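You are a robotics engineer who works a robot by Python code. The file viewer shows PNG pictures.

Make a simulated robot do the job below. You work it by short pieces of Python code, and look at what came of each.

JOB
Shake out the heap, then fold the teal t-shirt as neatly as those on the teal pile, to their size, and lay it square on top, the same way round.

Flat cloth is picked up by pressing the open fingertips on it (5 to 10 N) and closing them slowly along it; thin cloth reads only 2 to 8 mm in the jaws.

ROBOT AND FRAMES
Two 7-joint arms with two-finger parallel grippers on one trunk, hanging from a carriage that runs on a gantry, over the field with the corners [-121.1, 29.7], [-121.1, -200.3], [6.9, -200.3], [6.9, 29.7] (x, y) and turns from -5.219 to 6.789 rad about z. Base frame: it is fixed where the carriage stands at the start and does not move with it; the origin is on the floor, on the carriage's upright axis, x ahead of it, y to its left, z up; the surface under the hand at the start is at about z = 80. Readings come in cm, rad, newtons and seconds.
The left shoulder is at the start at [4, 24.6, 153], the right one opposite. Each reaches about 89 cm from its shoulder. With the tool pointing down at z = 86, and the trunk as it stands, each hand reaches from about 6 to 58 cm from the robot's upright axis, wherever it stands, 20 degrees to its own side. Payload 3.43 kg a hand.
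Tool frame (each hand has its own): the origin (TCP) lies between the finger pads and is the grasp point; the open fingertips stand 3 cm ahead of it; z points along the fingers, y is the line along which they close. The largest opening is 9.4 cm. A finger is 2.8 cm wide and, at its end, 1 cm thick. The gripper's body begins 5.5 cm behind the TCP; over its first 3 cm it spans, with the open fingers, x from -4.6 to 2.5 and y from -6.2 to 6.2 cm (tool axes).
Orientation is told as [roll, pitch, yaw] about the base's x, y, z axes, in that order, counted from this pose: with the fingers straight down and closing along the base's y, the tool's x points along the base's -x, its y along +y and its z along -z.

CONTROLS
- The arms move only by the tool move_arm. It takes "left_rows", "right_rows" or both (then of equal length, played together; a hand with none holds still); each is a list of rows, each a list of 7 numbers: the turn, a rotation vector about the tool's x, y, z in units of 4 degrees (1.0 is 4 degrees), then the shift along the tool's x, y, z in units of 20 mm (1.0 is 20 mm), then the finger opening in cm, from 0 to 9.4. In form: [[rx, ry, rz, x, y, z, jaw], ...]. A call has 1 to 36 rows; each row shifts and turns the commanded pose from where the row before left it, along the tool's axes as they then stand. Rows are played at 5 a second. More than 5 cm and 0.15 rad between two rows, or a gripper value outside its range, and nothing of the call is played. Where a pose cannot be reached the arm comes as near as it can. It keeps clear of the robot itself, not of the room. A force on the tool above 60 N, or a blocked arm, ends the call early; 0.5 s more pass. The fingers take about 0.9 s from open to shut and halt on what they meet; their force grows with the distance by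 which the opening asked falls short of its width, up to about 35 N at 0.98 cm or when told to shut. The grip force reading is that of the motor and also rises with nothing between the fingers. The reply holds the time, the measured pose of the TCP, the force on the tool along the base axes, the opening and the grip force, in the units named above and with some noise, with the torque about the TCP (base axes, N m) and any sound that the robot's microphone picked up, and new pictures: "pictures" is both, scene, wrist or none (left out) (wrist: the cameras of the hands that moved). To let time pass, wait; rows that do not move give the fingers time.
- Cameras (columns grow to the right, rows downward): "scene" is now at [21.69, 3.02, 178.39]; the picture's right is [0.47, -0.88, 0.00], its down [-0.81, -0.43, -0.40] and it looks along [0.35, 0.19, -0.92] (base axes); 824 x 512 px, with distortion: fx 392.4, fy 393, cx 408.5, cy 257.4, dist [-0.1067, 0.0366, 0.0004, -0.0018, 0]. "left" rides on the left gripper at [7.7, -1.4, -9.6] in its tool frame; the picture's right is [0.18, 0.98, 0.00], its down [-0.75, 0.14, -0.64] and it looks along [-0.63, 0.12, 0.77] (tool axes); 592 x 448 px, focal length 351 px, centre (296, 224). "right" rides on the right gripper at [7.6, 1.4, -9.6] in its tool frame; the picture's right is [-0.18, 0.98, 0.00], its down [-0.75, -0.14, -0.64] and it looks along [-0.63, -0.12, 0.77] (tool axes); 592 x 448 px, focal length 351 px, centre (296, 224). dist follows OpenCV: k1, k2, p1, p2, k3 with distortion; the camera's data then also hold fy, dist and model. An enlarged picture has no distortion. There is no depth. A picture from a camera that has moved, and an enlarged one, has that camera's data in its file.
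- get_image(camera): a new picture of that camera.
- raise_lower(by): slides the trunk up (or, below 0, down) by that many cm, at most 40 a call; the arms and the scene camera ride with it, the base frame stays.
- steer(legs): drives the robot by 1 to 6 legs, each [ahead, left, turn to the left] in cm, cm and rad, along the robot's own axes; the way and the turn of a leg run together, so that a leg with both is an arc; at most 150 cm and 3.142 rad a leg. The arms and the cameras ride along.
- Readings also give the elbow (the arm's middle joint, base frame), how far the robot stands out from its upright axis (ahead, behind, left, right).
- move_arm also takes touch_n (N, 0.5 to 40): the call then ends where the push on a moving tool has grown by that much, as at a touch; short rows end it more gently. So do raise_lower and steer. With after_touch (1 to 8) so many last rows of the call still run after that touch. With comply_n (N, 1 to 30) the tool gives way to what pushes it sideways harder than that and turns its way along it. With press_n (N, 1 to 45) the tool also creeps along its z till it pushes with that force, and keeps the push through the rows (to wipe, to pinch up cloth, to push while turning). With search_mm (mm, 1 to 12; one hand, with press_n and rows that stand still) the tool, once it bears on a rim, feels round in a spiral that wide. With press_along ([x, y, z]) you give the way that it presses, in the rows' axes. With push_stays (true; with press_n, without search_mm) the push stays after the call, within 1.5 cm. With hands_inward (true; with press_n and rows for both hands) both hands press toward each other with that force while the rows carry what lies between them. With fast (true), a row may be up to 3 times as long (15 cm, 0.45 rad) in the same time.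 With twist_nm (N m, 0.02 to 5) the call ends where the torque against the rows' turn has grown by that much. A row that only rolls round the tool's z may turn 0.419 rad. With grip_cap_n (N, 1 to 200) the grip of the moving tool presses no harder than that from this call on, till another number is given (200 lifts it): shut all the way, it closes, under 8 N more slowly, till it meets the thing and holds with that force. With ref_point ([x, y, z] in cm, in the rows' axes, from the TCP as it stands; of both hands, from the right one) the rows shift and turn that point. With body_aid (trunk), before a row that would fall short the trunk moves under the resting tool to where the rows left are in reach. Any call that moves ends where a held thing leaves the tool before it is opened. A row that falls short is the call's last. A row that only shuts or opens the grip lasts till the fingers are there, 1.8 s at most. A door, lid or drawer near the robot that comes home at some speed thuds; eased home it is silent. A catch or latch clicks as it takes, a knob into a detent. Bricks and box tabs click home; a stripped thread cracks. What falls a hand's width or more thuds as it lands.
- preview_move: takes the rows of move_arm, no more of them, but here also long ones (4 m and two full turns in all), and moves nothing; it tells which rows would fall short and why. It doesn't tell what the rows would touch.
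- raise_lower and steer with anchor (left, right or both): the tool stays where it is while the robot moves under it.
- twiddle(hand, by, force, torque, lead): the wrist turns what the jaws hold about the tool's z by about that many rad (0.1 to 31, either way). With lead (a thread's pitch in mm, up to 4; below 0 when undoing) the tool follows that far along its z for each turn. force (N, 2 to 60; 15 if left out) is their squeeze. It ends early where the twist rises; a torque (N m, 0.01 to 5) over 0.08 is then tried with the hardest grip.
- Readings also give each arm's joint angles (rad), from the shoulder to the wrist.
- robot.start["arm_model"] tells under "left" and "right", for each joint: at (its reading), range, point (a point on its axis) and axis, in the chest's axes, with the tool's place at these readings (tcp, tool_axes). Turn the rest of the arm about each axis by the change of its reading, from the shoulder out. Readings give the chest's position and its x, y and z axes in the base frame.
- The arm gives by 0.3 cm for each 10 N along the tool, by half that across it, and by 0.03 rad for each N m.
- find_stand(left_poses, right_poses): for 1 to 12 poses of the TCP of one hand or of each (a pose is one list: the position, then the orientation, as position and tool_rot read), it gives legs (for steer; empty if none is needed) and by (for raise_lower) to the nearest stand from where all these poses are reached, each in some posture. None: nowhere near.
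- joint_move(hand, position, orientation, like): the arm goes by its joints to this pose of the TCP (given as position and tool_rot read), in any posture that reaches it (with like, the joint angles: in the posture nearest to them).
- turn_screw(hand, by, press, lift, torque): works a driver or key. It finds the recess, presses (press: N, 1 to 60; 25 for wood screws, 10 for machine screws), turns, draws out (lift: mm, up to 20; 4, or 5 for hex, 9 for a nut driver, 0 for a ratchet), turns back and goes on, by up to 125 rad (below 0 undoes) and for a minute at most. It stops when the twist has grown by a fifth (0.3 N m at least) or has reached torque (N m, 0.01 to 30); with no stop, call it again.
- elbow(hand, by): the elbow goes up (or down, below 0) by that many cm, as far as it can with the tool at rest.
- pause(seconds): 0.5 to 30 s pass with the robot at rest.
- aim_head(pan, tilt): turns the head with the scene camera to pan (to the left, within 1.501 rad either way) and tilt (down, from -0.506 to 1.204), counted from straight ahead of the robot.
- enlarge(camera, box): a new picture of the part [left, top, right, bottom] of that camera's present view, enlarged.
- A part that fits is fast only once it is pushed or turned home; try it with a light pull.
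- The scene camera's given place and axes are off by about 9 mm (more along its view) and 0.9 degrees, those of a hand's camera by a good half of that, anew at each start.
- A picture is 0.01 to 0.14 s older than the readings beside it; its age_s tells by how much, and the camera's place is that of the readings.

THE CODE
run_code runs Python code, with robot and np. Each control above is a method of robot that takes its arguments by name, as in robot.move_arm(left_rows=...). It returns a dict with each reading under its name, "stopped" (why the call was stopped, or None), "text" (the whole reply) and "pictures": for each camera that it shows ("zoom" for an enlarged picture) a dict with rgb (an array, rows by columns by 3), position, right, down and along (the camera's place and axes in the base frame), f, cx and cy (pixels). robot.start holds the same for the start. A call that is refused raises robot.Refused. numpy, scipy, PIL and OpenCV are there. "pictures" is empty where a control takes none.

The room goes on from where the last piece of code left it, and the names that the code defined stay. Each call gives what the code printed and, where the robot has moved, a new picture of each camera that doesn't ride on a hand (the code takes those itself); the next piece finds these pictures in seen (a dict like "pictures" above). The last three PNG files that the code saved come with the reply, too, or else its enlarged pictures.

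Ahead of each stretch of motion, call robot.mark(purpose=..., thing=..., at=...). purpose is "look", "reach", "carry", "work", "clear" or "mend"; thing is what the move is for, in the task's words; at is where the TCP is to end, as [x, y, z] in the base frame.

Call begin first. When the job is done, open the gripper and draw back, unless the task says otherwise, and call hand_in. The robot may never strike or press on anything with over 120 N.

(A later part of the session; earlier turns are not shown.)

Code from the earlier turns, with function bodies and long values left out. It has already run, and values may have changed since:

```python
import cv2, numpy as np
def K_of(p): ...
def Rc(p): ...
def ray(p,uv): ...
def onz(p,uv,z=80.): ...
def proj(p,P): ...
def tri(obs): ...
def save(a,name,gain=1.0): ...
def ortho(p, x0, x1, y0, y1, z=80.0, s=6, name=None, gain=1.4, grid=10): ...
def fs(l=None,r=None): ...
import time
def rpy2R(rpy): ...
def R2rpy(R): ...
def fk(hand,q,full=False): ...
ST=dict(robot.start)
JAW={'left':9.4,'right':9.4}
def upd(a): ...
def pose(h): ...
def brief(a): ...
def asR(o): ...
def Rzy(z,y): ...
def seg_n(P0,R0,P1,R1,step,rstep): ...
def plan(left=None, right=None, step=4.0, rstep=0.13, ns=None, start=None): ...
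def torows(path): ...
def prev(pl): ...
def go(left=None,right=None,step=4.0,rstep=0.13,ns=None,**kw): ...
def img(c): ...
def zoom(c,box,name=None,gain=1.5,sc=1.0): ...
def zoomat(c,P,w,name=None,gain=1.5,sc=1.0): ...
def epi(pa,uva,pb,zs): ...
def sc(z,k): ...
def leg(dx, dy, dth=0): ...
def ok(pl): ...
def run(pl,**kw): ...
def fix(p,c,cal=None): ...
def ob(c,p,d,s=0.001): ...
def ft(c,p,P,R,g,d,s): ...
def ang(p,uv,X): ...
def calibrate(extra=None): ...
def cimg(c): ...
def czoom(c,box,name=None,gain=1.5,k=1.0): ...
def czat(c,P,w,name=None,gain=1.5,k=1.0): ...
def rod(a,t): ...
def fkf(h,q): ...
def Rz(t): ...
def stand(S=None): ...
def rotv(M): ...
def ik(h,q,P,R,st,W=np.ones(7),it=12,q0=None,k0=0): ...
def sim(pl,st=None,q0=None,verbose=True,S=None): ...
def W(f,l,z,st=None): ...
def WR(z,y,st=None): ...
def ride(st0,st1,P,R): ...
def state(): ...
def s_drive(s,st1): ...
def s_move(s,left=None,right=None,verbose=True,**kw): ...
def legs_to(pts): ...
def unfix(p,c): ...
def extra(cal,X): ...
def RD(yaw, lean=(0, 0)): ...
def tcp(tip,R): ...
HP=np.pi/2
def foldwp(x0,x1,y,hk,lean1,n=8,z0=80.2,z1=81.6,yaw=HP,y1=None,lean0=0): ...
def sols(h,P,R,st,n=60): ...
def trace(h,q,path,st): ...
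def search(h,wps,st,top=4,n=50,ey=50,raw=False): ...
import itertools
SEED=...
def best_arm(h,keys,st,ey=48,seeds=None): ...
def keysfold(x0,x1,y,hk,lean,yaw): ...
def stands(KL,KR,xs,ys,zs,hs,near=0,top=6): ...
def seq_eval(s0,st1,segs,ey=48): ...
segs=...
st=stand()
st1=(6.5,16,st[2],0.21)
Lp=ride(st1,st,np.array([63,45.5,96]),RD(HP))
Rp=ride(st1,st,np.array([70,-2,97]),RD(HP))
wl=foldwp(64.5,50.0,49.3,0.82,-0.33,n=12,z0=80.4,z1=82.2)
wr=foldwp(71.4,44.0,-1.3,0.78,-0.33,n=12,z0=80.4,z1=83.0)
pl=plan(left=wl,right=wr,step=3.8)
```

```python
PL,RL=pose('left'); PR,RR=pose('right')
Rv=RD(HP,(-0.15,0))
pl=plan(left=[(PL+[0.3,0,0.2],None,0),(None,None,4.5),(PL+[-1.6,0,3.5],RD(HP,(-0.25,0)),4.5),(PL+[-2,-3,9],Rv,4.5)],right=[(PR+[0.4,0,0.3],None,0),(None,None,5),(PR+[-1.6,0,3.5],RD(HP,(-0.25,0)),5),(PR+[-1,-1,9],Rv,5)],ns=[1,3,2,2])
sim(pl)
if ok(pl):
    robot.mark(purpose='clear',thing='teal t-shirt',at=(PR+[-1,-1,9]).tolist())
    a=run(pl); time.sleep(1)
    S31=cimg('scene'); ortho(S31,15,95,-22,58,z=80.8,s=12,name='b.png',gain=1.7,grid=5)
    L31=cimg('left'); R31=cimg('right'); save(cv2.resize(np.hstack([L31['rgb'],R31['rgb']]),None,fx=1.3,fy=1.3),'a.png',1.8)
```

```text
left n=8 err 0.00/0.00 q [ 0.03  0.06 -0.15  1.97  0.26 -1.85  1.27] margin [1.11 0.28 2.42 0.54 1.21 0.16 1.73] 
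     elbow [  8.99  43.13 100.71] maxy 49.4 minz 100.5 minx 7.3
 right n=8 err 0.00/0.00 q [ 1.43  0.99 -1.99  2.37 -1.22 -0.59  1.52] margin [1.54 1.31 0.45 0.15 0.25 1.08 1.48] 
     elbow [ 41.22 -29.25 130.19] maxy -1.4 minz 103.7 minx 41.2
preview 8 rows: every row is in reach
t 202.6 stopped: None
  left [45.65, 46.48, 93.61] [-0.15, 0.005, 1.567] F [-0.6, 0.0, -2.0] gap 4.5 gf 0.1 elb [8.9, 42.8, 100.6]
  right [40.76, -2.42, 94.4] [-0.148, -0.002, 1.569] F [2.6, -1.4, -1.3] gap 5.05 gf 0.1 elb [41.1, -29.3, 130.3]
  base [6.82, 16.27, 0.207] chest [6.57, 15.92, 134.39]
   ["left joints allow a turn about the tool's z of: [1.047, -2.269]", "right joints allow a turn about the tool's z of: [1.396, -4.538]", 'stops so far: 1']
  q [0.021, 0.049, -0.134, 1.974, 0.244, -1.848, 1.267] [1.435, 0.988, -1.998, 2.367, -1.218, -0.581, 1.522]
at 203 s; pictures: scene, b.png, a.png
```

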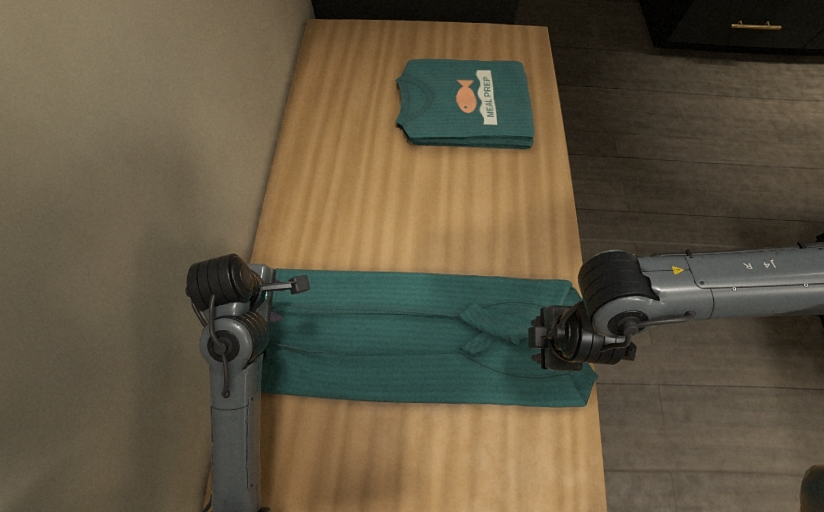

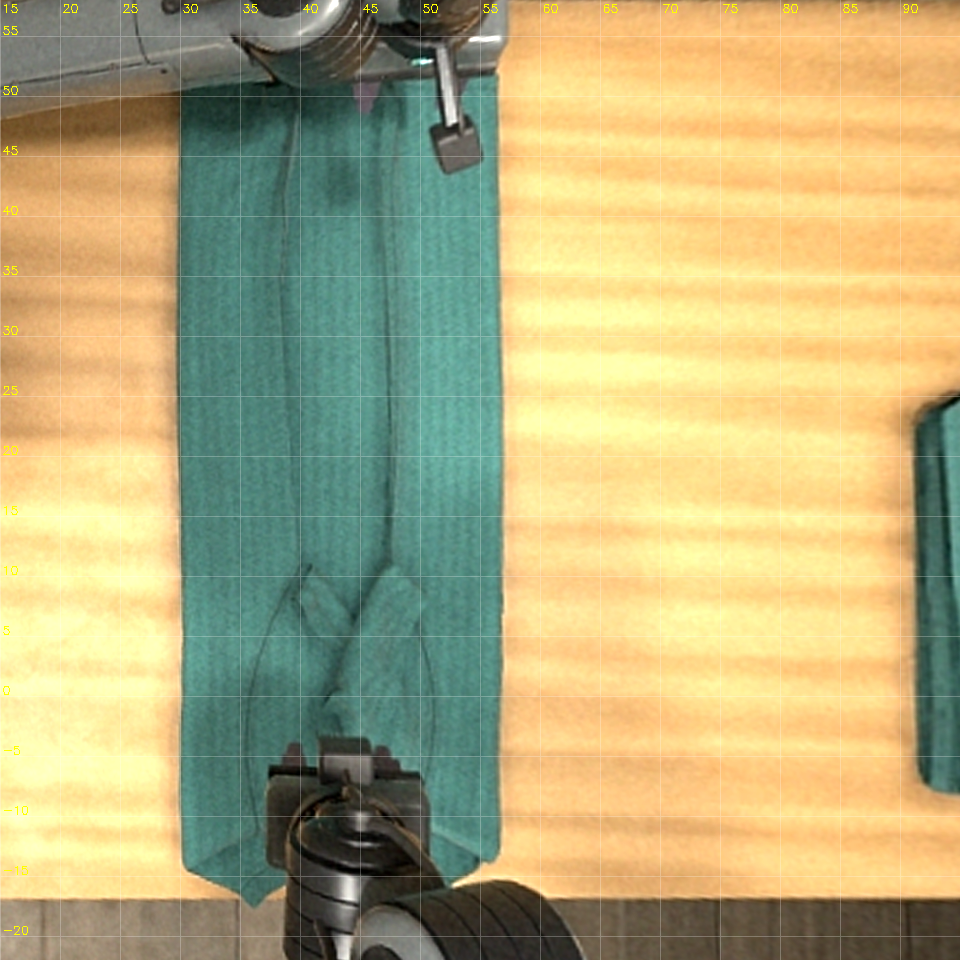

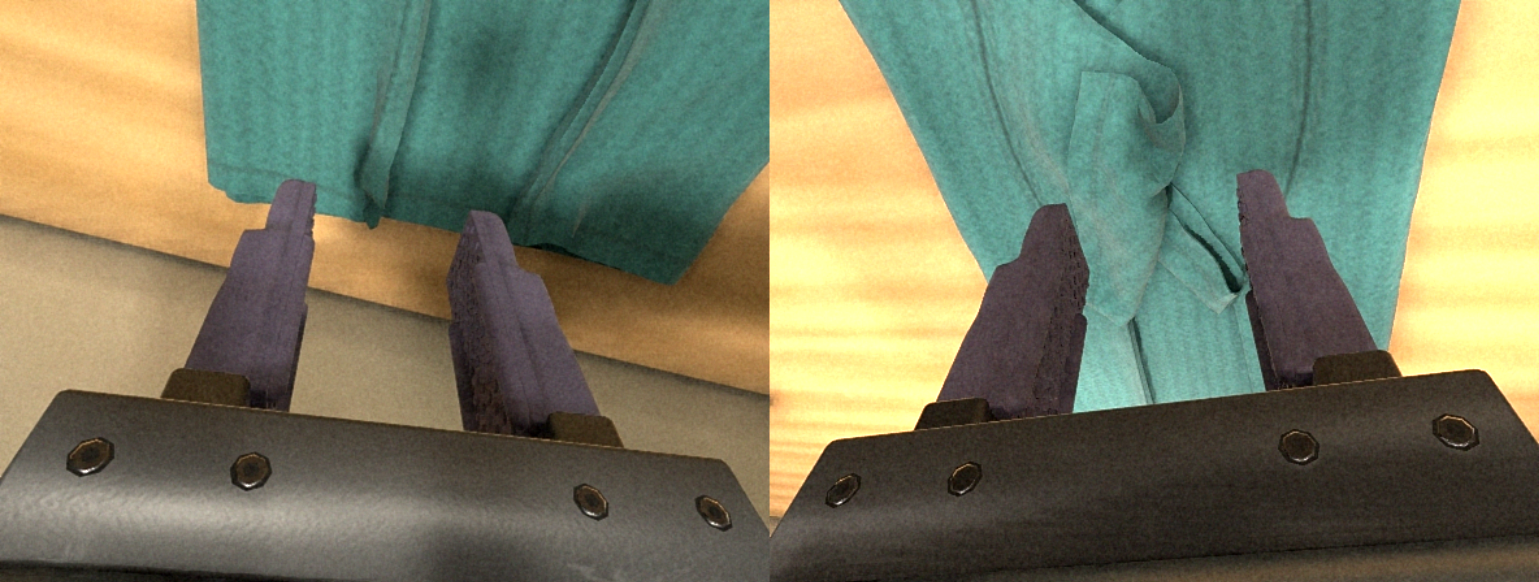

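```python
def foldy(x,y0,y1,hk,l0,l1,yaw,n=6,z0=80.5,z1=83.0,lx=0,x1=None):
    w=[]; x1=x if x1 is None else x1
    for k in range(1,n+1):
        ph=np.pi*k/n; s_=(1-np.cos(ph))/2; R=RD(yaw,(lx,l0+(l1-l0)*k/n))
        w.append((tcp([x+(x1-x)*s_,y0+(y1-y0)*s_,z0+(z1-z0)*s_+hk*abs(y1-y0)/2*np.sin(ph)],R),R,0))
    return w
def hemkeys(x,yaw,l1=-0.3):
    R=RD(yaw,(0,-0.06)); f=foldy(x,48.6,-11.5,0.75,-0.06,l1,yaw,n=8)
    return [(np.array([x,50,88.]),R,4),(np.array([x,50.3,83.4]),R,4)]+f+[(f[-1][0]+[0,-2,8],f[-1][1],4)]
SEED['left'].append(np.array([1.2,0.4,-1.6,1.8,-1.1,-0.5,0.]))
t0=time.time()
for yl,yr in ((0,0),(0,np.pi)):
    print('yaws',yl,yr)
    o=stands(hemkeys(34.3,yl),hemkeys(52.3,yr),[-5,1,6.5],[-6,0,6,12,18],[130,136,142],[0.3,0.55,0.8,1.05],top=5)
print(time.time()-t0)
```

```text
yaws 0 0
yaws 0 3.141592653589793
9.32625436782837
at 203 s; pictures: none, as the robot has not moved
```

```python
def foldy(x,y0,y1,hk,l0,l1,yaw,n=6,z0=80.5,z1=83.0,lx=0,x1=None,lm=0):
    w=[]; x1=x if x1 is None else x1
    for k in range(1,n+1):
        ph=np.pi*k/n; s_=(1-np.cos(ph))/2; R=RD(yaw,(lx*np.sin(ph),l0+(l1-l0)*k/n+lm*np.sin(ph)))
        w.append((tcp([x+(x1-x)*s_,y0+(y1-y0)*s_,z0+(z1-z0)*s_+hk*abs(y1-y0)/2*np.sin(ph)],R),R,0))
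    return w
def hemkeys(x,yaw,l1=-0.3,hk=0.55,lx=0,lm=-0.3):
    R=RD(yaw,(0,-0.06)); f=foldy(x,48.6,-11.5,hk,-0.06,l1,yaw,n=8,lx=lx,lm=lm)
    return [(np.array([x,50,88.]),R,4),(np.array([x,50.3,83.4]),R,4)]+f+[(f[-1][0]+[0,-2,6],f[-1][1],4)]
G=([-5,1,6.5],[-6,0,6,12,18],[130,136,142],[0.3,0.55,0.8,1.05,1.3])
print('left'); ol=stands(hemkeys(34.3,0,lx=-0.2),None,*G,top=5)
print('right 0'); orr=stands(None,hemkeys(52.3,0,lx=-0.2),*G,top=4)
print('right pi'); orp=stands(None,hemkeys(52.3,np.pi,lx=-0.2),*G,top=4)
for name,o in (('0',orr),('pi',orp)):
    d={x[1]:x for x in o}; c=[(min(x[0],d[x[1]][0]),x[1]) for x in ol if x[1] in d]; c.sort(reverse=True); print(name,c[:5])
```

```text
left
right 0
0.17 (-5, 18, 142, 1.05) 
     R [ 0.81  0.53 -0.86  0.8  -1.19 -0.58  2.52] -> [-0.38  1.67 -1.6   1.47  0.7   0.31  2.77] elb [ 43.05  22.24 122.56] [ 47.86  -7.72 142.19]
0.17 (6.5, 18, 142, 0.8) 
     R [ 0.81  0.17 -0.91  0.83 -1.2  -0.8   2.57] -> [-0.51  1.8  -1.21  1.84  0.39  0.13  2.45] elb [ 47.33  19.97 120.13] [ 53.41 -17.37 145.6 ]
0.14 (1, 18, 142, 0.8) 
     R [ 0.91  0.15 -0.91  0.59 -1.12 -0.71  2.39] -> [-0.04  1.77 -1.45  1.72  0.15  0.25  2.42] elb [ 42.7   21.95 122.67] [ 46.09 -19.48 145.57]
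0.13 (1, 18, 142, 1.05) 
     R [ 0.72  0.54 -0.84  1.03 -1.24 -0.66  2.71] -> [-0.49  1.67 -1.58  1.62  0.77  0.18  2.67] elb [ 48.34  20.35 120.6 ] [ 53.87  -7.69 142.12]
right pi
0.29 (-5, 12, 142, 1.3) 
     R [ 0.72  0.74 -0.8   0.88 -1.18 -0.48 -0.49] -> [-0.48  1.52 -1.83  1.44  1.04  0.11 -0.19] elb [ 45.3   21.97 123.4 ] [ 51.45  -2.58 138.08]
0.28 (-5, 18, 142, 1.05) 
     R [ 0.81  0.53 -0.86  0.8  -1.19 -0.58 -0.62] -> [-0.38  1.67 -1.6   1.47  0.7   0.31 -0.37] elb [ 43.06  22.21 122.55] [ 47.86  -7.72 142.18]
0.25 (1, 18, 142, 0.8) 
     R [ 1.16  0.15 -1.78  0.67 -1.03 -0.03 -0.22] -> [ 0.95  1.83 -2.18  1.72 -0.17  0.25 -0.91] elb [ 44.53  24.42 127.99] [ 41.25 -23.87 144.13]
0.24 (-5, 18, 130, 0.8) 
     R [ 1.37  0.28 -1.73  0.79 -1.22  0.02 -0.24] -> [ 1.13  2.06 -1.83  1.77 -0.75  0.34 -1.03] elb [ 42.69  22.79 122.78] [ 29.37 -26.95 134.86]
0 []
pi []
at 203 s; pictures: none, as the robot has not moved
```

```python
def hemseq(x,yaw,D=38):
    R=RD(yaw,(0,-0.06)); R2=RD(yaw,(0,-0.25)); R3=RD(yaw,(0,-0.35))
    return [(np.array([x,49.5,88.]),R,4),(np.array([x,50.3,83.4]),R,4),(tcp([x,46.5,87],R),R,0),(tcp([x,38,93],R2),R2,0),(tcp([x,-11.5+D,83],R3),R3,0),(tcp([x,-13.5+D,90],R3),R3,0)]
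s0=state(); res=[]
for x_,y_,z_,h_ in itertools.product([-5,1,6.5],[4,10,15,20],[134.4,140],[0.35,0.5,0.65,0.8,1.0,1.2]):
    st1=(x_,y_,z_,h_); s=s_drive(s0,st1); o={}
    for h,x,yaw in(('left',34.3,0),('right',52.3,np.pi)):
        path=plan(**{h:hemseq(x,yaw)},start=s['p'],step=7,rstep=0.3)[h][1:]
        o[h]=trace(h,s['q'][h],path,st1); o[h]['eg']=o[h]['maxey']
        if o[h]['err']>0.1: break
    else:
        res.append((min(min(t['mg'].min(),(t['minz']-88)/20) for t in o.values()),st1,o))
res.sort(key=lambda r_:-r_[0])
for v,st1,o in res[:14]: print('%.2f'%v,st1,[(h,t['mg'].argmin()+1,round(t['maxey'],1),t['e1']) for h,t in o.items()])
```

```text
0.16 (6.5, 10, 140, 1.0) [('left', np.int64(6), np.float64(37.5), array([  1.2 ,  30.26, 108.88])), ('right', np.int64(5), np.float64(25.4), array([ 62.38,  -6.65, 135.12]))]
0.14 (6.5, 15, 140, 1.0) [('left', np.int64(6), np.float64(40.3), array([  2.42,  33.17, 109.25])), ('right', np.int64(5), np.float64(26.2), array([ 61.18,  -6.4 , 136.09]))]
0.09 (6.5, 10, 140, 1.2) [('left', np.int64(2), np.float64(36.5), array([  0.29,  27.36, 109.98])), ('right', np.int64(3), np.float64(26.7), array([ 63.5 ,  -4.47, 137.07]))]
0.09 (6.5, 15, 140, 0.8) [('left', np.int64(6), np.float64(41.0), array([  3.88,  35.78, 108.27])), ('right', np.int64(5), np.float64(25.5), array([ 59.36,  -8.09, 134.55]))]
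0.08 (1, 20, 140, 0.65) [('left', np.int64(6), np.float64(46.4), array([  5.6 ,  38.74, 110.33])), ('right', np.int64(3), np.float64(27.7), array([ 48.84, -10.88, 130.8 ]))]
0.08 (6.5, 20, 140, 1.0) [('left', np.int64(2), np.float64(43.3), array([  3.78,  35.78, 109.91])), ('right', np.int64(3), np.float64(27.3), array([ 59.23,  -6.03, 137.22]))]
0.07 (6.5, 4, 134.4, 1.2) [('left', np.int64(2), np.float64(32.9), array([  0.  ,  21.83, 104.31])), ('right', np.int64(4), np.float64(24.2), array([ 64.15,  -7.98, 131.99]))]
0.07 (6.5, 20, 140, 0.8) [('left', np.int64(6), np.float64(44.6), array([  5.45,  38.28, 108.96])), ('right', np.int64(5), np.float64(25.9), array([ 57.87,  -7.76, 135.51]))]
0.07 (1, 10, 140, 1.0) [('left', np.int64(2), np.float64(38.8), array([  0.8 ,  29.45, 111.5 ])), ('right', np.int64(4), np.float64(26.4), array([ 55.69,  -9.78, 133.01]))]
0.06 (6.5, 15, 140, 1.2) [('left', np.int64(2), np.float64(39.0), array([  1.22,  30.35, 110.22])), ('right', np.int64(3), np.float64(28.1), array([ 62.07,  -3.74, 138.43]))]
0.06 (6.5, 10, 134.4, 1.2) [('left', np.int64(6), np.float64(35.3), array([  0.58,  25.87, 104.33])), ('right', np.int64(4), np.float64(25.5), array([ 62.25,  -8.34, 132.96]))]
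0.05 (1, 10, 134.4, 1.0) [('left', np.int64(2), np.float64(37.9), array([  0.9 ,  28.54, 105.88])), ('right', np.int64(5), np.float64(24.5), array([ 56.2 , -10.28, 131.89]))]
0.04 (6.5, 20, 140, 0.65) [('left', np.int64(6), np.float64(45.4), array([  6.82,  40.  , 108.24])), ('right', np.int64(2), np.float64(25.8), array([ 56.16,  -8.65, 134.62]))]
0.04 (6.5, 15, 134.4, 1.2) [('left', np.int64(6), np.float64(37.6), array([  1.39,  29.03, 104.62])), ('right', np.int64(4), np.float64(26.7), array([ 59.68,  -8.34, 134.31]))]
at 203 s; pictures: none, as the robot has not moved
```

```python
st=stand(); st1=(6.4,11,st[2],1.0)
Lp=ride(st1,st,np.array([34.3,45,91.5]),RD(0,(-0.1,-0.1))); Rp=ride(st1,st,np.array([52.3,45,91.5]),RD(np.pi,(-0.1,-0.1)))
pl=plan(left=[(Lp[0],Lp[1],4)],right=[(Rp[0],Rp[1],4)],rstep=0.145); sim(pl)
s=s_move(state(),left=[(Lp[0],Lp[1],4)],right=[(Rp[0],Rp[1],4)],verbose=False); s=s_drive(s,(6.4,11,140,1.0))
s=s_move(s,left=hemseq(34.3,0),right=hemseq(52.3,np.pi))
ok(pl)
```

```text
left n=17 err 0.00/0.00 q [ 0.22 -0.19 -0.53  1.59 -0.54 -1.76  0.07] margin [1.17 0.21 2.04 0.54 0.93 0.17 1.81] 
     elbow [ 16.61  35.06 102.79] maxy 45.0 minz 100.6 minx 9.0
 right n=17 err 0.00/0.00 q [ 1.49  0.54 -1.98  1.51 -1.06 -0.17  0.39] margin [1.48 0.95 0.58 0.19 0.26 1.45 1.54] 
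     elbow [ 48.27 -15.89 130.64] maxy 7.1 minz 110.3 minx 41.7
 left n=16 err 0.00/0.00 q [ 0.29 -0.19 -1.32  1.46 -0.36 -1.85  0.66] margin [1.41 0.21 1.19 0.94 0.93 0.16 2.31] 
     elbow [  1.39  31.12 108.98] maxy 49.5 minz 102.4 minx -1.0
 right n=16 err 0.00/0.00 q [ 1.3   1.29 -2.11  2.08 -0.48 -0.43 -0.08] margin [1.54 0.58 0.43 0.43 0.45 1.58 2.67] 
     elbow [ 62.04  -6.76 135.19] maxy 49.2 minz 102.4 minx 48.8
preview 17 rows: every row is in reach
at 203 s; pictures: scene
```

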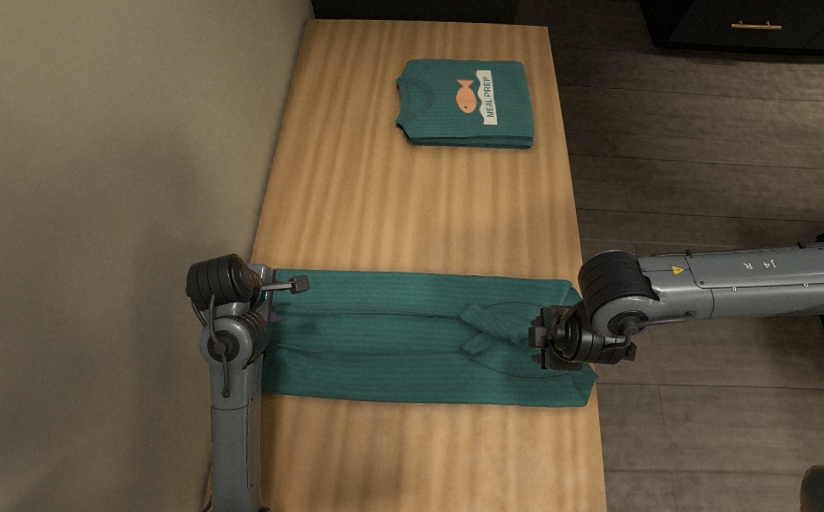

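```python
robot.mark(purpose='reach',thing='hem of the teal t-shirt',at=[52.3,49.5,88])
a=run(pl)
a=brief(robot.raise_lower(by=5.6))
a=brief(robot.steer(legs=legs_to([(6.3,11,1.0)])))
pl=plan(left=[([34.3,48.5,88],RD(0,(0,-0.06)),4)],right=[([52.3,49,88],RD(np.pi,(0,-0.06)),4)],step=3); sim(pl)
if ok(pl):
    a=run(pl)
    L32=cimg('left'); R32=cimg('right'); save(cv2.resize(np.hstack([L32['rgb'],R32['rgb']]),None,fx=1.3,fy=1.3),'a.png',1.8)
    A_=ortho(L32,26,50,40,60,z=80.8,s=25,gain=1.8,grid=2); B_=ortho(R32,38,62,40,60,z=80.8,s=25,gain=1.8,grid=2); save(np.hstack([A_,B_]),'c.png')
```

```text
t 207.1 stopped: None
  left [50.43, 19.94, 91.54] [0.099, -0.096, -0.801] F [2.4, 1.7, -0.3] gap 4.19 gf 0.0 elb [16.6, 36.2, 102.6]
  right [62.96, 7.14, 91.51] [-0.103, 0.101, 2.342] F [0.2, -0.9, 1.1] gap 4.15 gf 0.1 elb [48.2, -15.8, 130.7]
  base [6.83, 16.27, 0.207] chest [6.54, 15.94, 134.44]
   ["left joints allow a turn about the tool's z of: [0.175, -4.189]", "right joints allow a turn about the tool's z of: [2.793, -3.665]", 'stops so far: 1']
  q [0.227, -0.15, -0.611, 1.604, -0.262, -1.754, -0.119] [1.489, 0.541, -1.981, 1.508, -1.059, -0.176, 0.393]
t 208.4 stopped: None
  left [50.39, 19.91, 97.02] [0.099, -0.098, -0.801] F [0.3, 0.8, 0.6] gap 4.19 gf 0.1 elb [16.6, 36.4, 108.2]
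  right [63.0, 7.13, 97.08] [-0.103, 0.101, 2.342] F [-0.9, 0.9, 0.1] gap 4.15 gf 0.1 elb [48.2, -15.8, 136.4]
  base [6.82, 16.27, 0.207] chest [6.53, 15.93, 140.06]
   ['stops so far: 1']
t 211.9 stopped: None
  left [33.59, 45.01, 97.11] [0.099, -0.098, 0.002] F [-0.4, -1.1, -2.7] gap 4.19 gf 0.1 elb [-2.2, 33.2, 108.2]
  right [51.54, 45.22, 97.15] [-0.103, 0.103, -3.138] F [2.0, 1.3, -0.4] gap 4.15 gf 0.0 elb [57.7, 18.6, 136.4]
  base [6.07, 10.97, 1.01] chest [5.97, 10.68, 139.96]
   ['stops so far: 1']
 left n=4 err 0.00/0.00 q [ 0.33 -0.18 -0.64  1.22  0.09 -1.57 -0.45] margin [1.42 0.22 1.86 0.99 1.35 0.3  2.55] 
     elbow [  0.73  33.97 109.48] maxy 47.4 minz 106.8 minx -1.7
 right n=4 err 0.00/0.00 q [ 1.31  0.32 -2.02  1.01 -0.93  0.05  0.2 ] margin [1.52 0.73 0.54 0.97 0.45 1.87 2.65] 
     elbow [ 52.61  23.37 130.15] maxy 47.9 minz 107.0 minx 52.6
preview 4 rows: every row is in reach
t 214.3 stopped: None
  left [34.21, 48.5, 88.03] [0.061, -0.005, 0.0] F [-1.0, -0.1, 0.4] gap 4.19 gf 0.1 elb [0.4, 34.6, 109.4]
  right [52.25, 49.05, 87.91] [-0.063, -0.002, 3.14] F [1.2, 0.2, 0.1] gap 4.15 gf 0.0 elb [52.6, 23.3, 129.9]
  base [6.07, 10.97, 1.01] chest [5.93, 10.67, 139.92]
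   ["left joints allow a turn about the tool's z of: [5.061, 0.0]", "right joints allow a turn about the tool's z of: [6.283, -3.491]", 'stops so far: 1']
  q [0.333, -0.162, -0.592, 1.227, -0.195, -1.564, -0.204] [1.306, 0.325, -2.012, 1.002, -0.93, 0.042, 0.194]
at 214 s; pictures: scene, a.png, c.png
```

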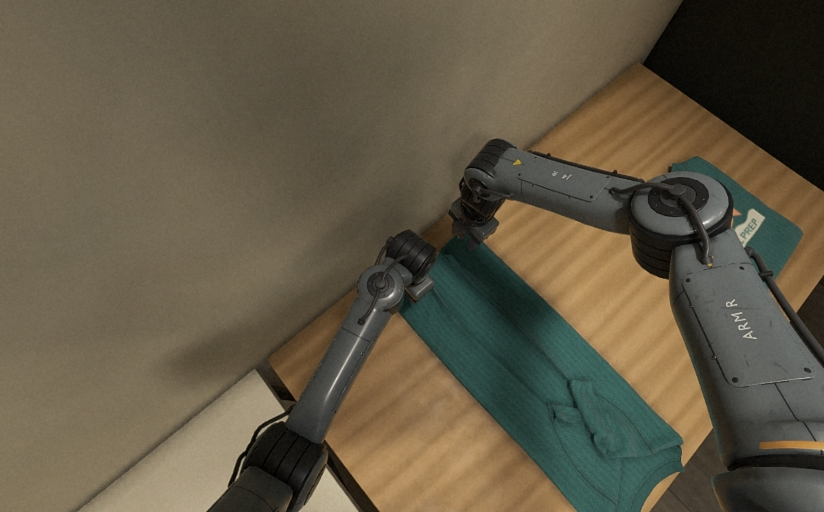

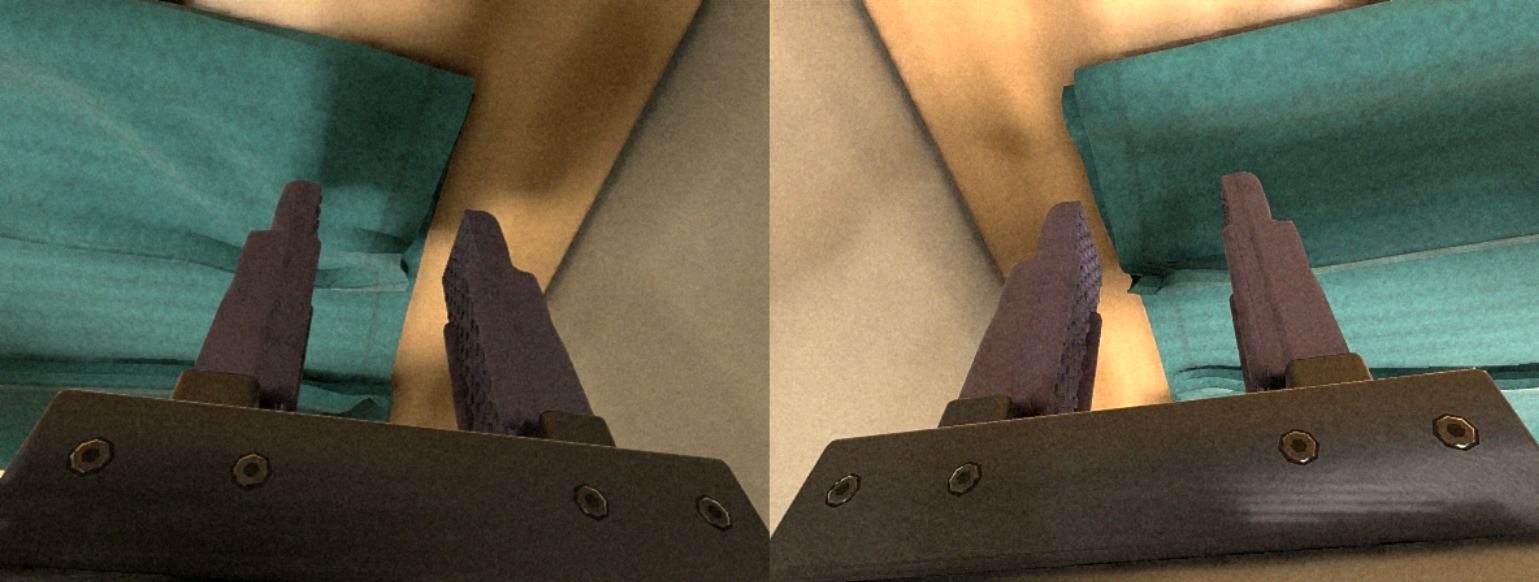

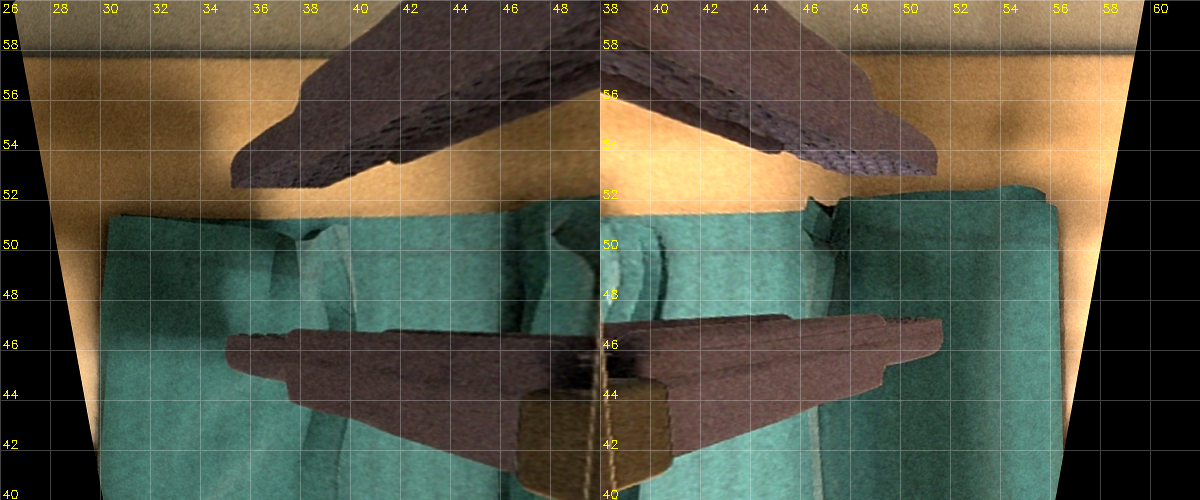

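```python
RL_=RD(0,(0,0.05)); RR_=RD(np.pi,(0,0.04))
pl=plan(left=[(tcp([34.0,49.8,82.5],RL_),RL_,4.15),(tcp([34.0,49.8,81.2],RL_),None,4.15)],right=[(tcp([52.3,50.75,82.5],RR_),RR_,4.15),(tcp([52.3,50.75,81.2],RR_),None,4.15)],ns=[3,2]); sim(pl)
if ok(pl):
    a=run(pl,touch_n=8)
    if not a['stopped']:
        PL,RL=pose('left'); PR,RR=pose('right')
        a=go(left=[(None,None,4.15),(PL+[0,-1.3,0],None,1.5),(PL+[0,-1.7,0],None,0),(None,None,0)],right=[(None,None,4.15),(PR+[0,-1.3,0],None,1.5),(PR+[0,-1.7,0],None,0),(None,None,0)],ns=[4,7,1,4],press_n=8)
    L33=cimg('left'); R33=cimg('right'); save(cv2.resize(np.hstack([L33['rgb'],R33['rgb']]),None,fx=1.3,fy=1.3),'a.png',2.0)
```

```text
left n=5 err 0.00/0.00 q [ 0.38 -0.22 -0.45  1.01 -0.23 -1.47 -0.29] margin [1.49 0.18 2.02 0.98 1.23 0.46 2.71] 
     elbow [  2.41  35.11 110.55] maxy 50.9 minz 103.1 minx 1.0
 right n=5 err 0.00/0.00 q [ 1.17 -0.01 -2.19  0.38 -0.97  0.36  0.07] margin [1.68 0.39 0.37 0.35 0.46 1.65 2.83] 
     elbow [ 42.65  28.36 125.13] maxy 51.7 minz 103.1 minx 42.6
preview 5 rows: every row is in reach
t 217.2 stopped: None
  left [34.01, 49.89, 84.04] [-0.045, 0.005, -0.002] F [-1.3, 1.3, 1.7] gap 4.19 gf 0.1 elb [2.5, 36.4, 111.0]
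  right [52.31, 50.88, 84.12] [0.042, 0.002, -3.142] F [2.2, 0.9, 0.1] gap 4.15 gf 0.1 elb [42.4, 28.4, 125.1]
  base [6.07, 10.97, 1.01] chest [5.93, 10.67, 139.95]
   ["left joints allow a turn about the tool's z of: [4.887, -0.175]", "right joints allow a turn about the tool's z of: [2.967, -3.316]", 'stops so far: 1']
  q [0.415, -0.197, -0.45, 0.977, -0.442, -1.452, -0.084] [1.171, -0.021, -2.21, 0.372, -0.97, 0.375, 0.073]
t 220.6 stopped: None
  left [34.25, 48.45, 83.37] [-0.047, 0.007, -0.002] F [0.7, 2.9, 7.9] gap 0.68 gf 6.6 elb [2.3, 35.7, 110.7]
  right [52.53, 49.52, 83.36] [0.042, 0.002, -3.14] F [0.8, 2.6, 8.1] gap 0.71 gf 7.7 elb [45.0, 27.1, 125.4]
  base [6.07, 10.97, 1.01] chest [5.99, 10.78, 139.96]
   ["left joints allow a turn about the tool's z of: [5.061, 0.0]", "right joints allow a turn about the tool's z of: [6.283, -3.491]", 'stops so far: 1']
  q [0.396, -0.202, -0.482, 0.981, -0.426, -1.44, -0.07] [1.175, 0.068, -2.103, 0.508, -0.979, 0.244, 0.056]
at 221 s; pictures: scene, a.png
```

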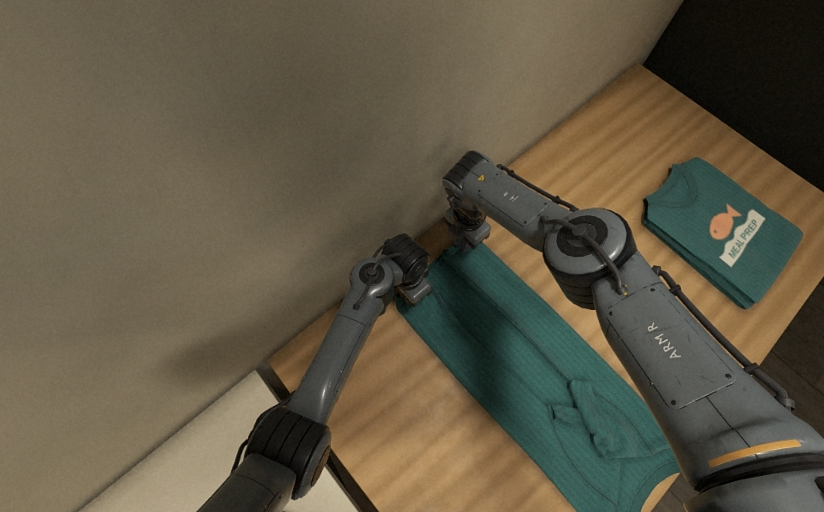

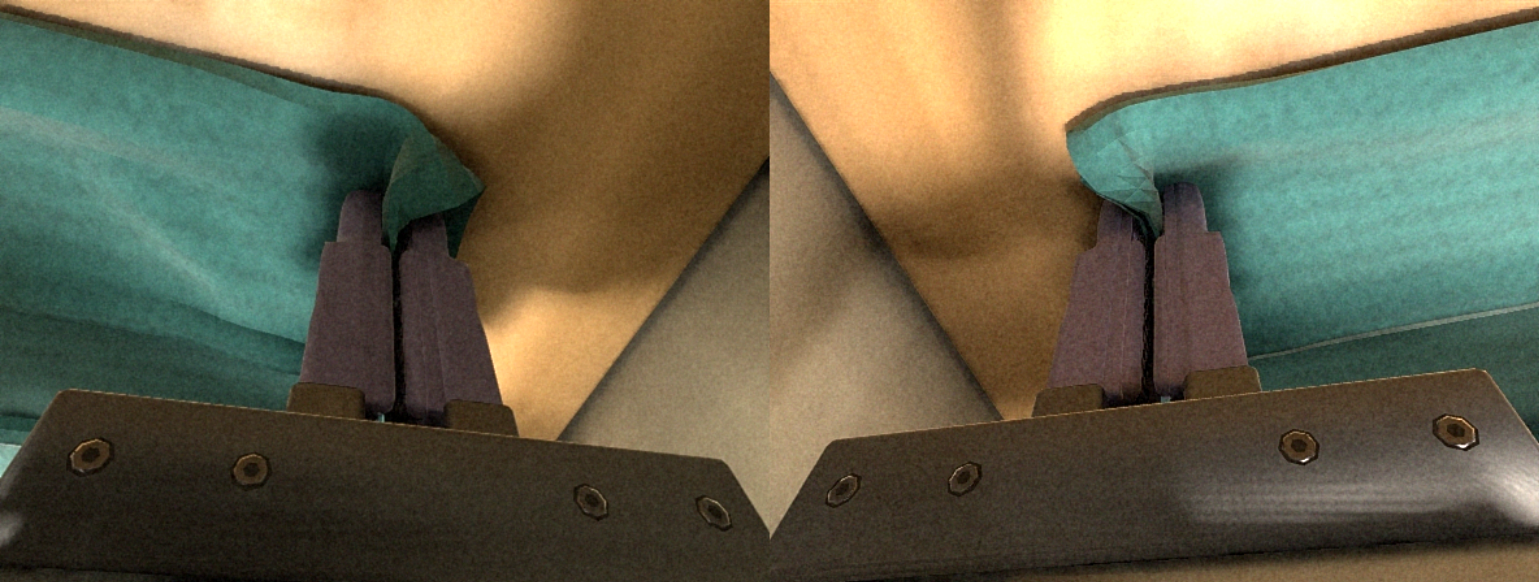

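```python
zoom('left',[250,60,410,220],'a.png',3.2,2)
zoom('right',[200,60,360,220],'b.png',2.5,2)
```

```text
at 221 s; pictures: a.png, b.png
```

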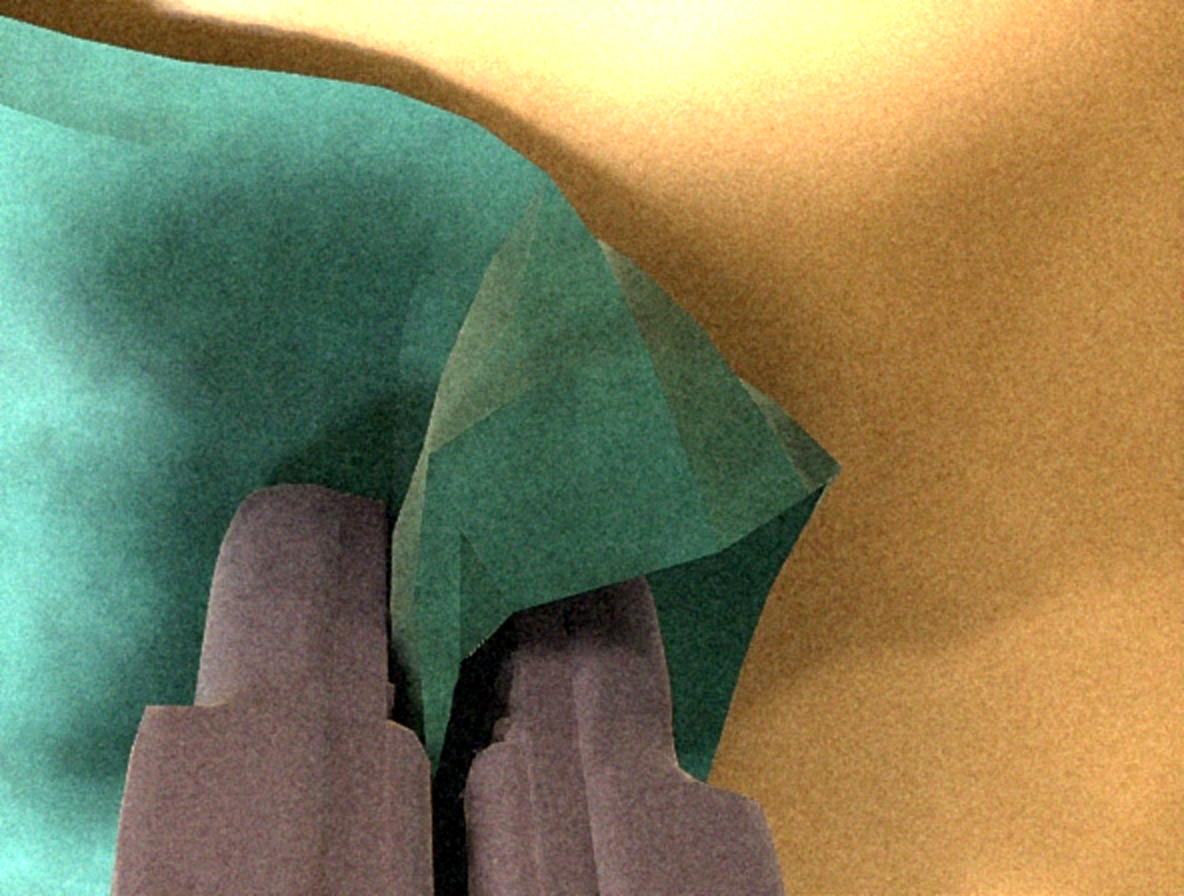

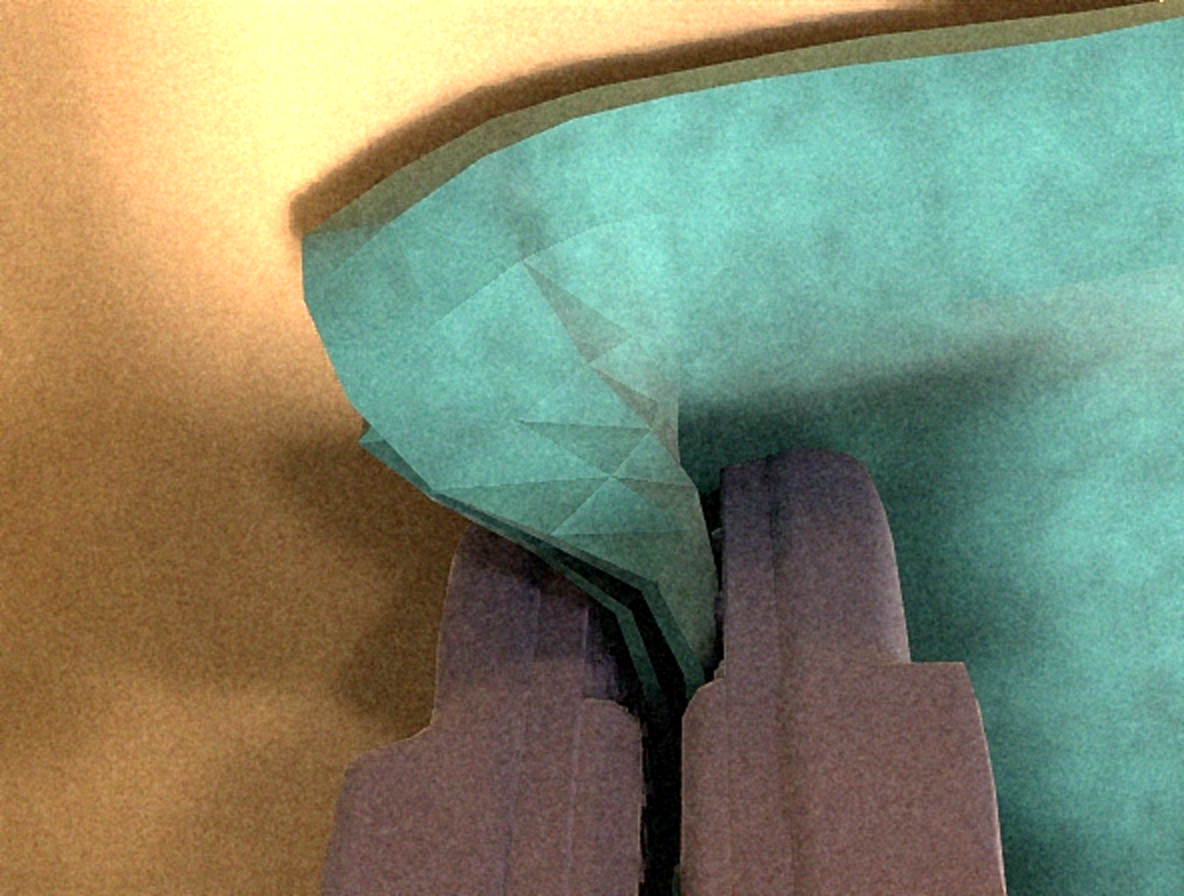

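```python
def tipof(h):
    P,R=pose(h); return P+2.9*R[:,2]
tl,tr=tipof('left'),tipof('right'); print(tl,tr)
def both(dy,z,ly,dx=0):
    RL_=RD(0,(0,ly)); RR_=RD(np.pi,(0,ly))
    return (tcp([tl[0]-dx,tl[1]+dy,z],RL_),RL_,0),(tcp([tr[0]+dx,tr[1]+dy,z],RR_),RR_,0)
w=[both(-0.8,84,0.0),both(-3.5,89,-0.1),both(-9,94,-0.22)]
pl=plan(left=[x[0] for x in w],right=[x[1] for x in w],step=2.8); sim(pl)
if ok(pl):
    robot.mark(purpose='work',thing='teal t-shirt (fold the hem up to the shoulders)',at=[52.5,-12,86])
    a=run(pl)
    L34=cimg('left'); R34=cimg('right'); save(cv2.resize(np.hstack([L34['rgb'],R34['rgb']]),None,fx=1.3,fy=1.3),'a.png',2.0)
    czat('scene',[43,36,88],260,'b.png',2.5,1.4)
```

```text
[34.23 48.31 80.47] [52.54 49.4  80.46]
 left n=8 err 0.00/0.00 q [ 0.27 -0.14 -0.85  1.58 -0.39 -1.85  0.22] margin [1.42 0.21 1.72 0.94 1.03 0.16 2.78] 
     elbow [ -0.87  32.78 108.56] maxy 48.4 minz 104.1 minx -0.9
 right n=8 err 0.00/0.00 q [ 1.4   0.83 -1.88  1.73 -0.94 -0.25  0.27] margin [1.57 0.59 0.56 0.69 0.45 1.76 2.73] 
     elbow [ 61.5    9.53 134.66] maxy 49.5 minz 104.1 minx 48.7
preview 8 rows: every row is in reach
t 222.5 stopped: stopped in row 1 (left hand): the arm was blocked; the commanded pose is now the measured one
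  left [34.39, 47.87, 83.45] [-0.047, 0.002, -0.005] F [-0.7, 0.8, 1.1] gap 0.59 gf 4.3 elb [5.2, 43.1, 115.8]
  right [52.53, 49.37, 83.43] [0.042, 0.002, -3.14] F [1.3, 0.9, 1.3] gap 0.59 gf 2.8 elb [45.1, 27.1, 125.51]
  base [6.07, 10.97, 1.01] chest [5.95, 10.64, 139.89]
   ["left joints allow a turn about the tool's z of: [5.061, -2.094]", "right joints allow a turn about the tool's z of: [3.665, -3.491]", 'the left forearm leant on something, up to 34 N', 'stops so far: 2', 'stopped in row 1 (left hand): the arm was blocked; the commanded pose is now the measured one']
  q [0.702, -0.129, -0.85, 0.719, -1.119, -1.033, 0.801] [1.18, 0.072, -2.1, 0.513, -0.983, 0.243, 0.056]
at 222 s; pictures: scene, a.png, b.png
```

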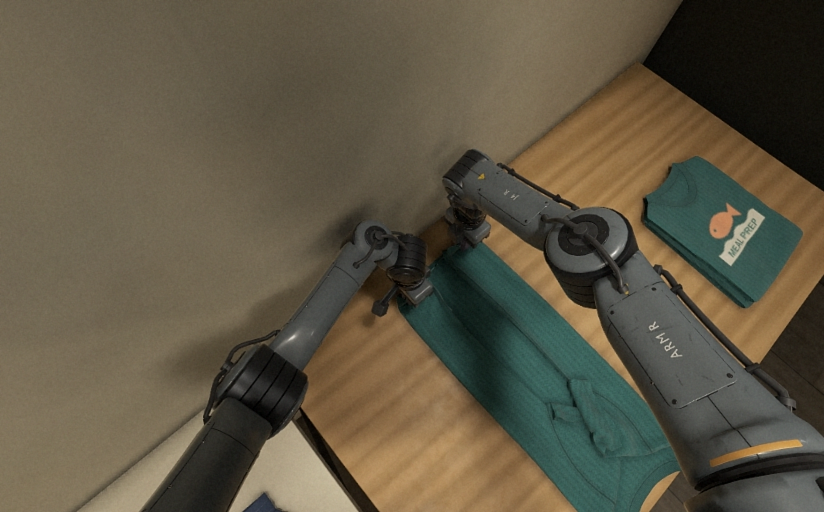

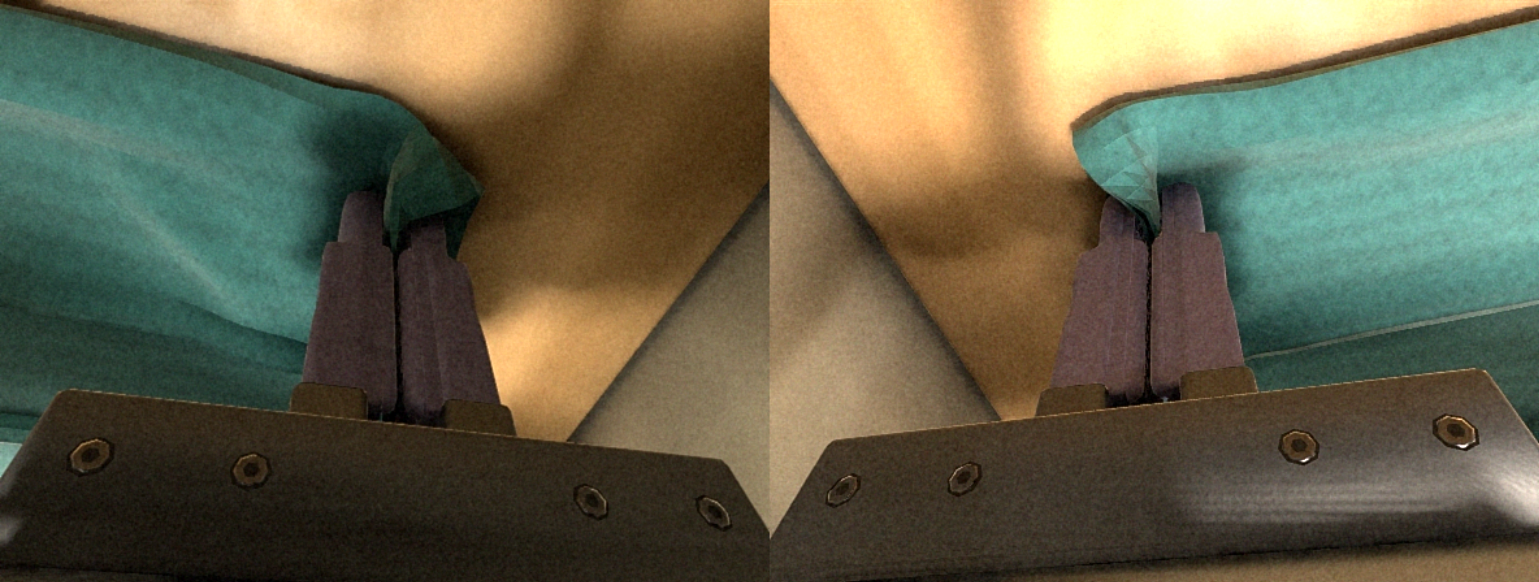

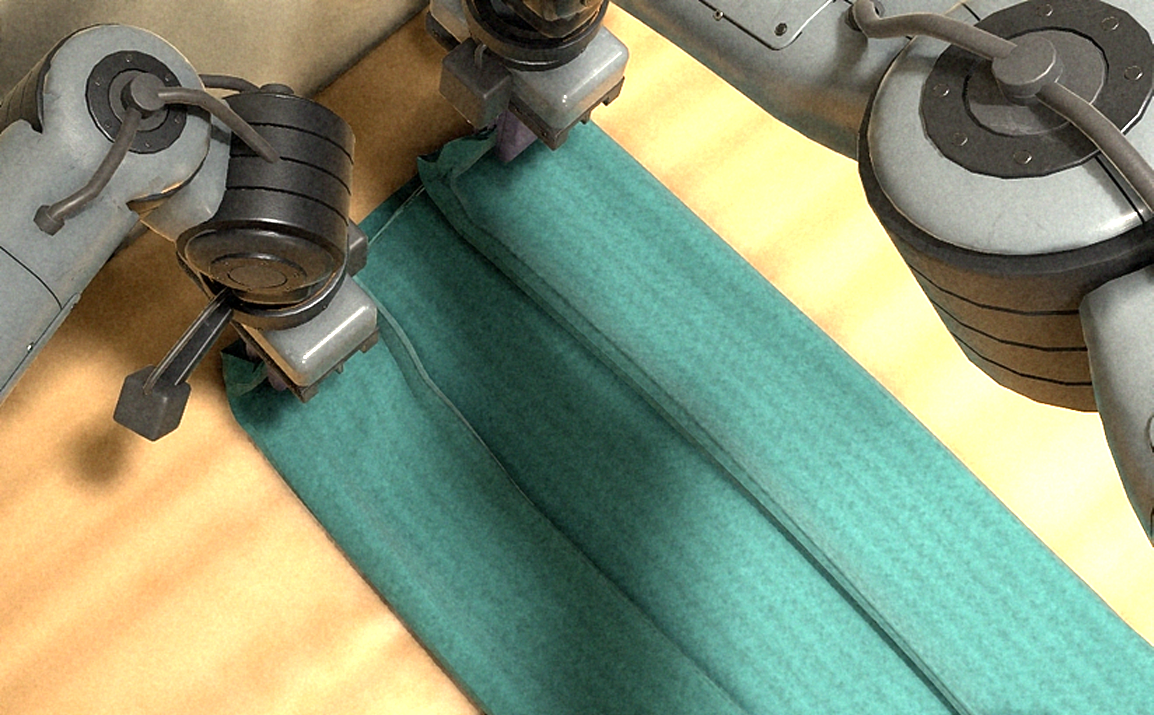

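```python
JAW['left']=JAW['right']=0
st=stand(); _,_,pts,_=fkf('left',np.array(ST['left_joint angles'])); print(pts@Rz(st[3]).T+np.array(st[:3]))
robot.mark(purpose='mend',thing='left forearm off the wall',at=[34.4,42.5,89])
a=brief(robot.steer(legs=[leg(0,-1.8)]))
a=brief(robot.raise_lower(by=5.5))
a=brief(robot.steer(legs=[leg(0,-4.5)]))
L34=cimg('left'); R34=cimg('right'); save(cv2.resize(np.hstack([L34['rgb'],R34['rgb']]),None,fx=1.3,fy=1.3),'a.png',2.0)
czat('scene',[43,36,86],240,'b.png',2.5,1.4)
```

```text
[[ -6.59  23.24 139.89]
 [-12.77  27.12 139.89]
 [ -8.2   31.93 132.2 ]
 [  5.16  43.1  115.8 ]
 [ 29.76  53.8  106.25]
 [ 34.42  48.78 102.48]
 [ 34.41  48.52  96.98]]
t 223.5 stopped: None
  left [34.37, 46.13, 83.44] [-0.047, 0.003, -0.005] F [-1.1, 0.4, 1.8] gap 0.59 gf 3.6 elb [5.2, 41.3, 115.8]
  right [52.54, 47.58, 83.42] [0.044, 0.002, -3.14] F [0.4, -0.3, 2.7] gap 0.31 gf 34.9 elb [45.0, 25.3, 125.4]
  base [5.94, 8.32, 1.009] chest [5.97, 8.87, 139.9]
   ['the left forearm leant on something, up to 6 N', 'stops so far: 2']
t 224.8 stopped: None
  left [34.37, 46.1, 88.94] [-0.047, 0.003, -0.005] F [0.6, -0.9, 0.3] gap 0.34 gf 35.0 elb [5.2, 41.3, 121.3]
  right [52.48, 47.49, 88.92] [0.044, 0.002, -3.14] F [1.6, 0.5, 0.4] gap 0.31 gf 35.0 elb [45.1, 25.3, 130.9]
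  base [5.94, 8.31, 1.009] chest [5.95, 8.83, 145.46]
   ['stops so far: 2']
t 226.4 stopped: None
  left [34.44, 41.73, 88.96] [-0.047, 0.004, -0.007] F [0.6, 1.0, 0.0] gap 0.34 gf 35.2 elb [5.3, 36.9, 121.4]
  right [52.6, 43.09, 88.88] [0.042, 0.002, 3.142] F [1.2, 0.8, -1.8] gap 0.31 gf 35.0 elb [45.0, 20.8, 130.8]
  base [5.95, 4.69, 1.007] chest [5.97, 4.47, 145.47]
   ['stops so far: 2']
at 227 s; pictures: scene, a.png, b.png
```

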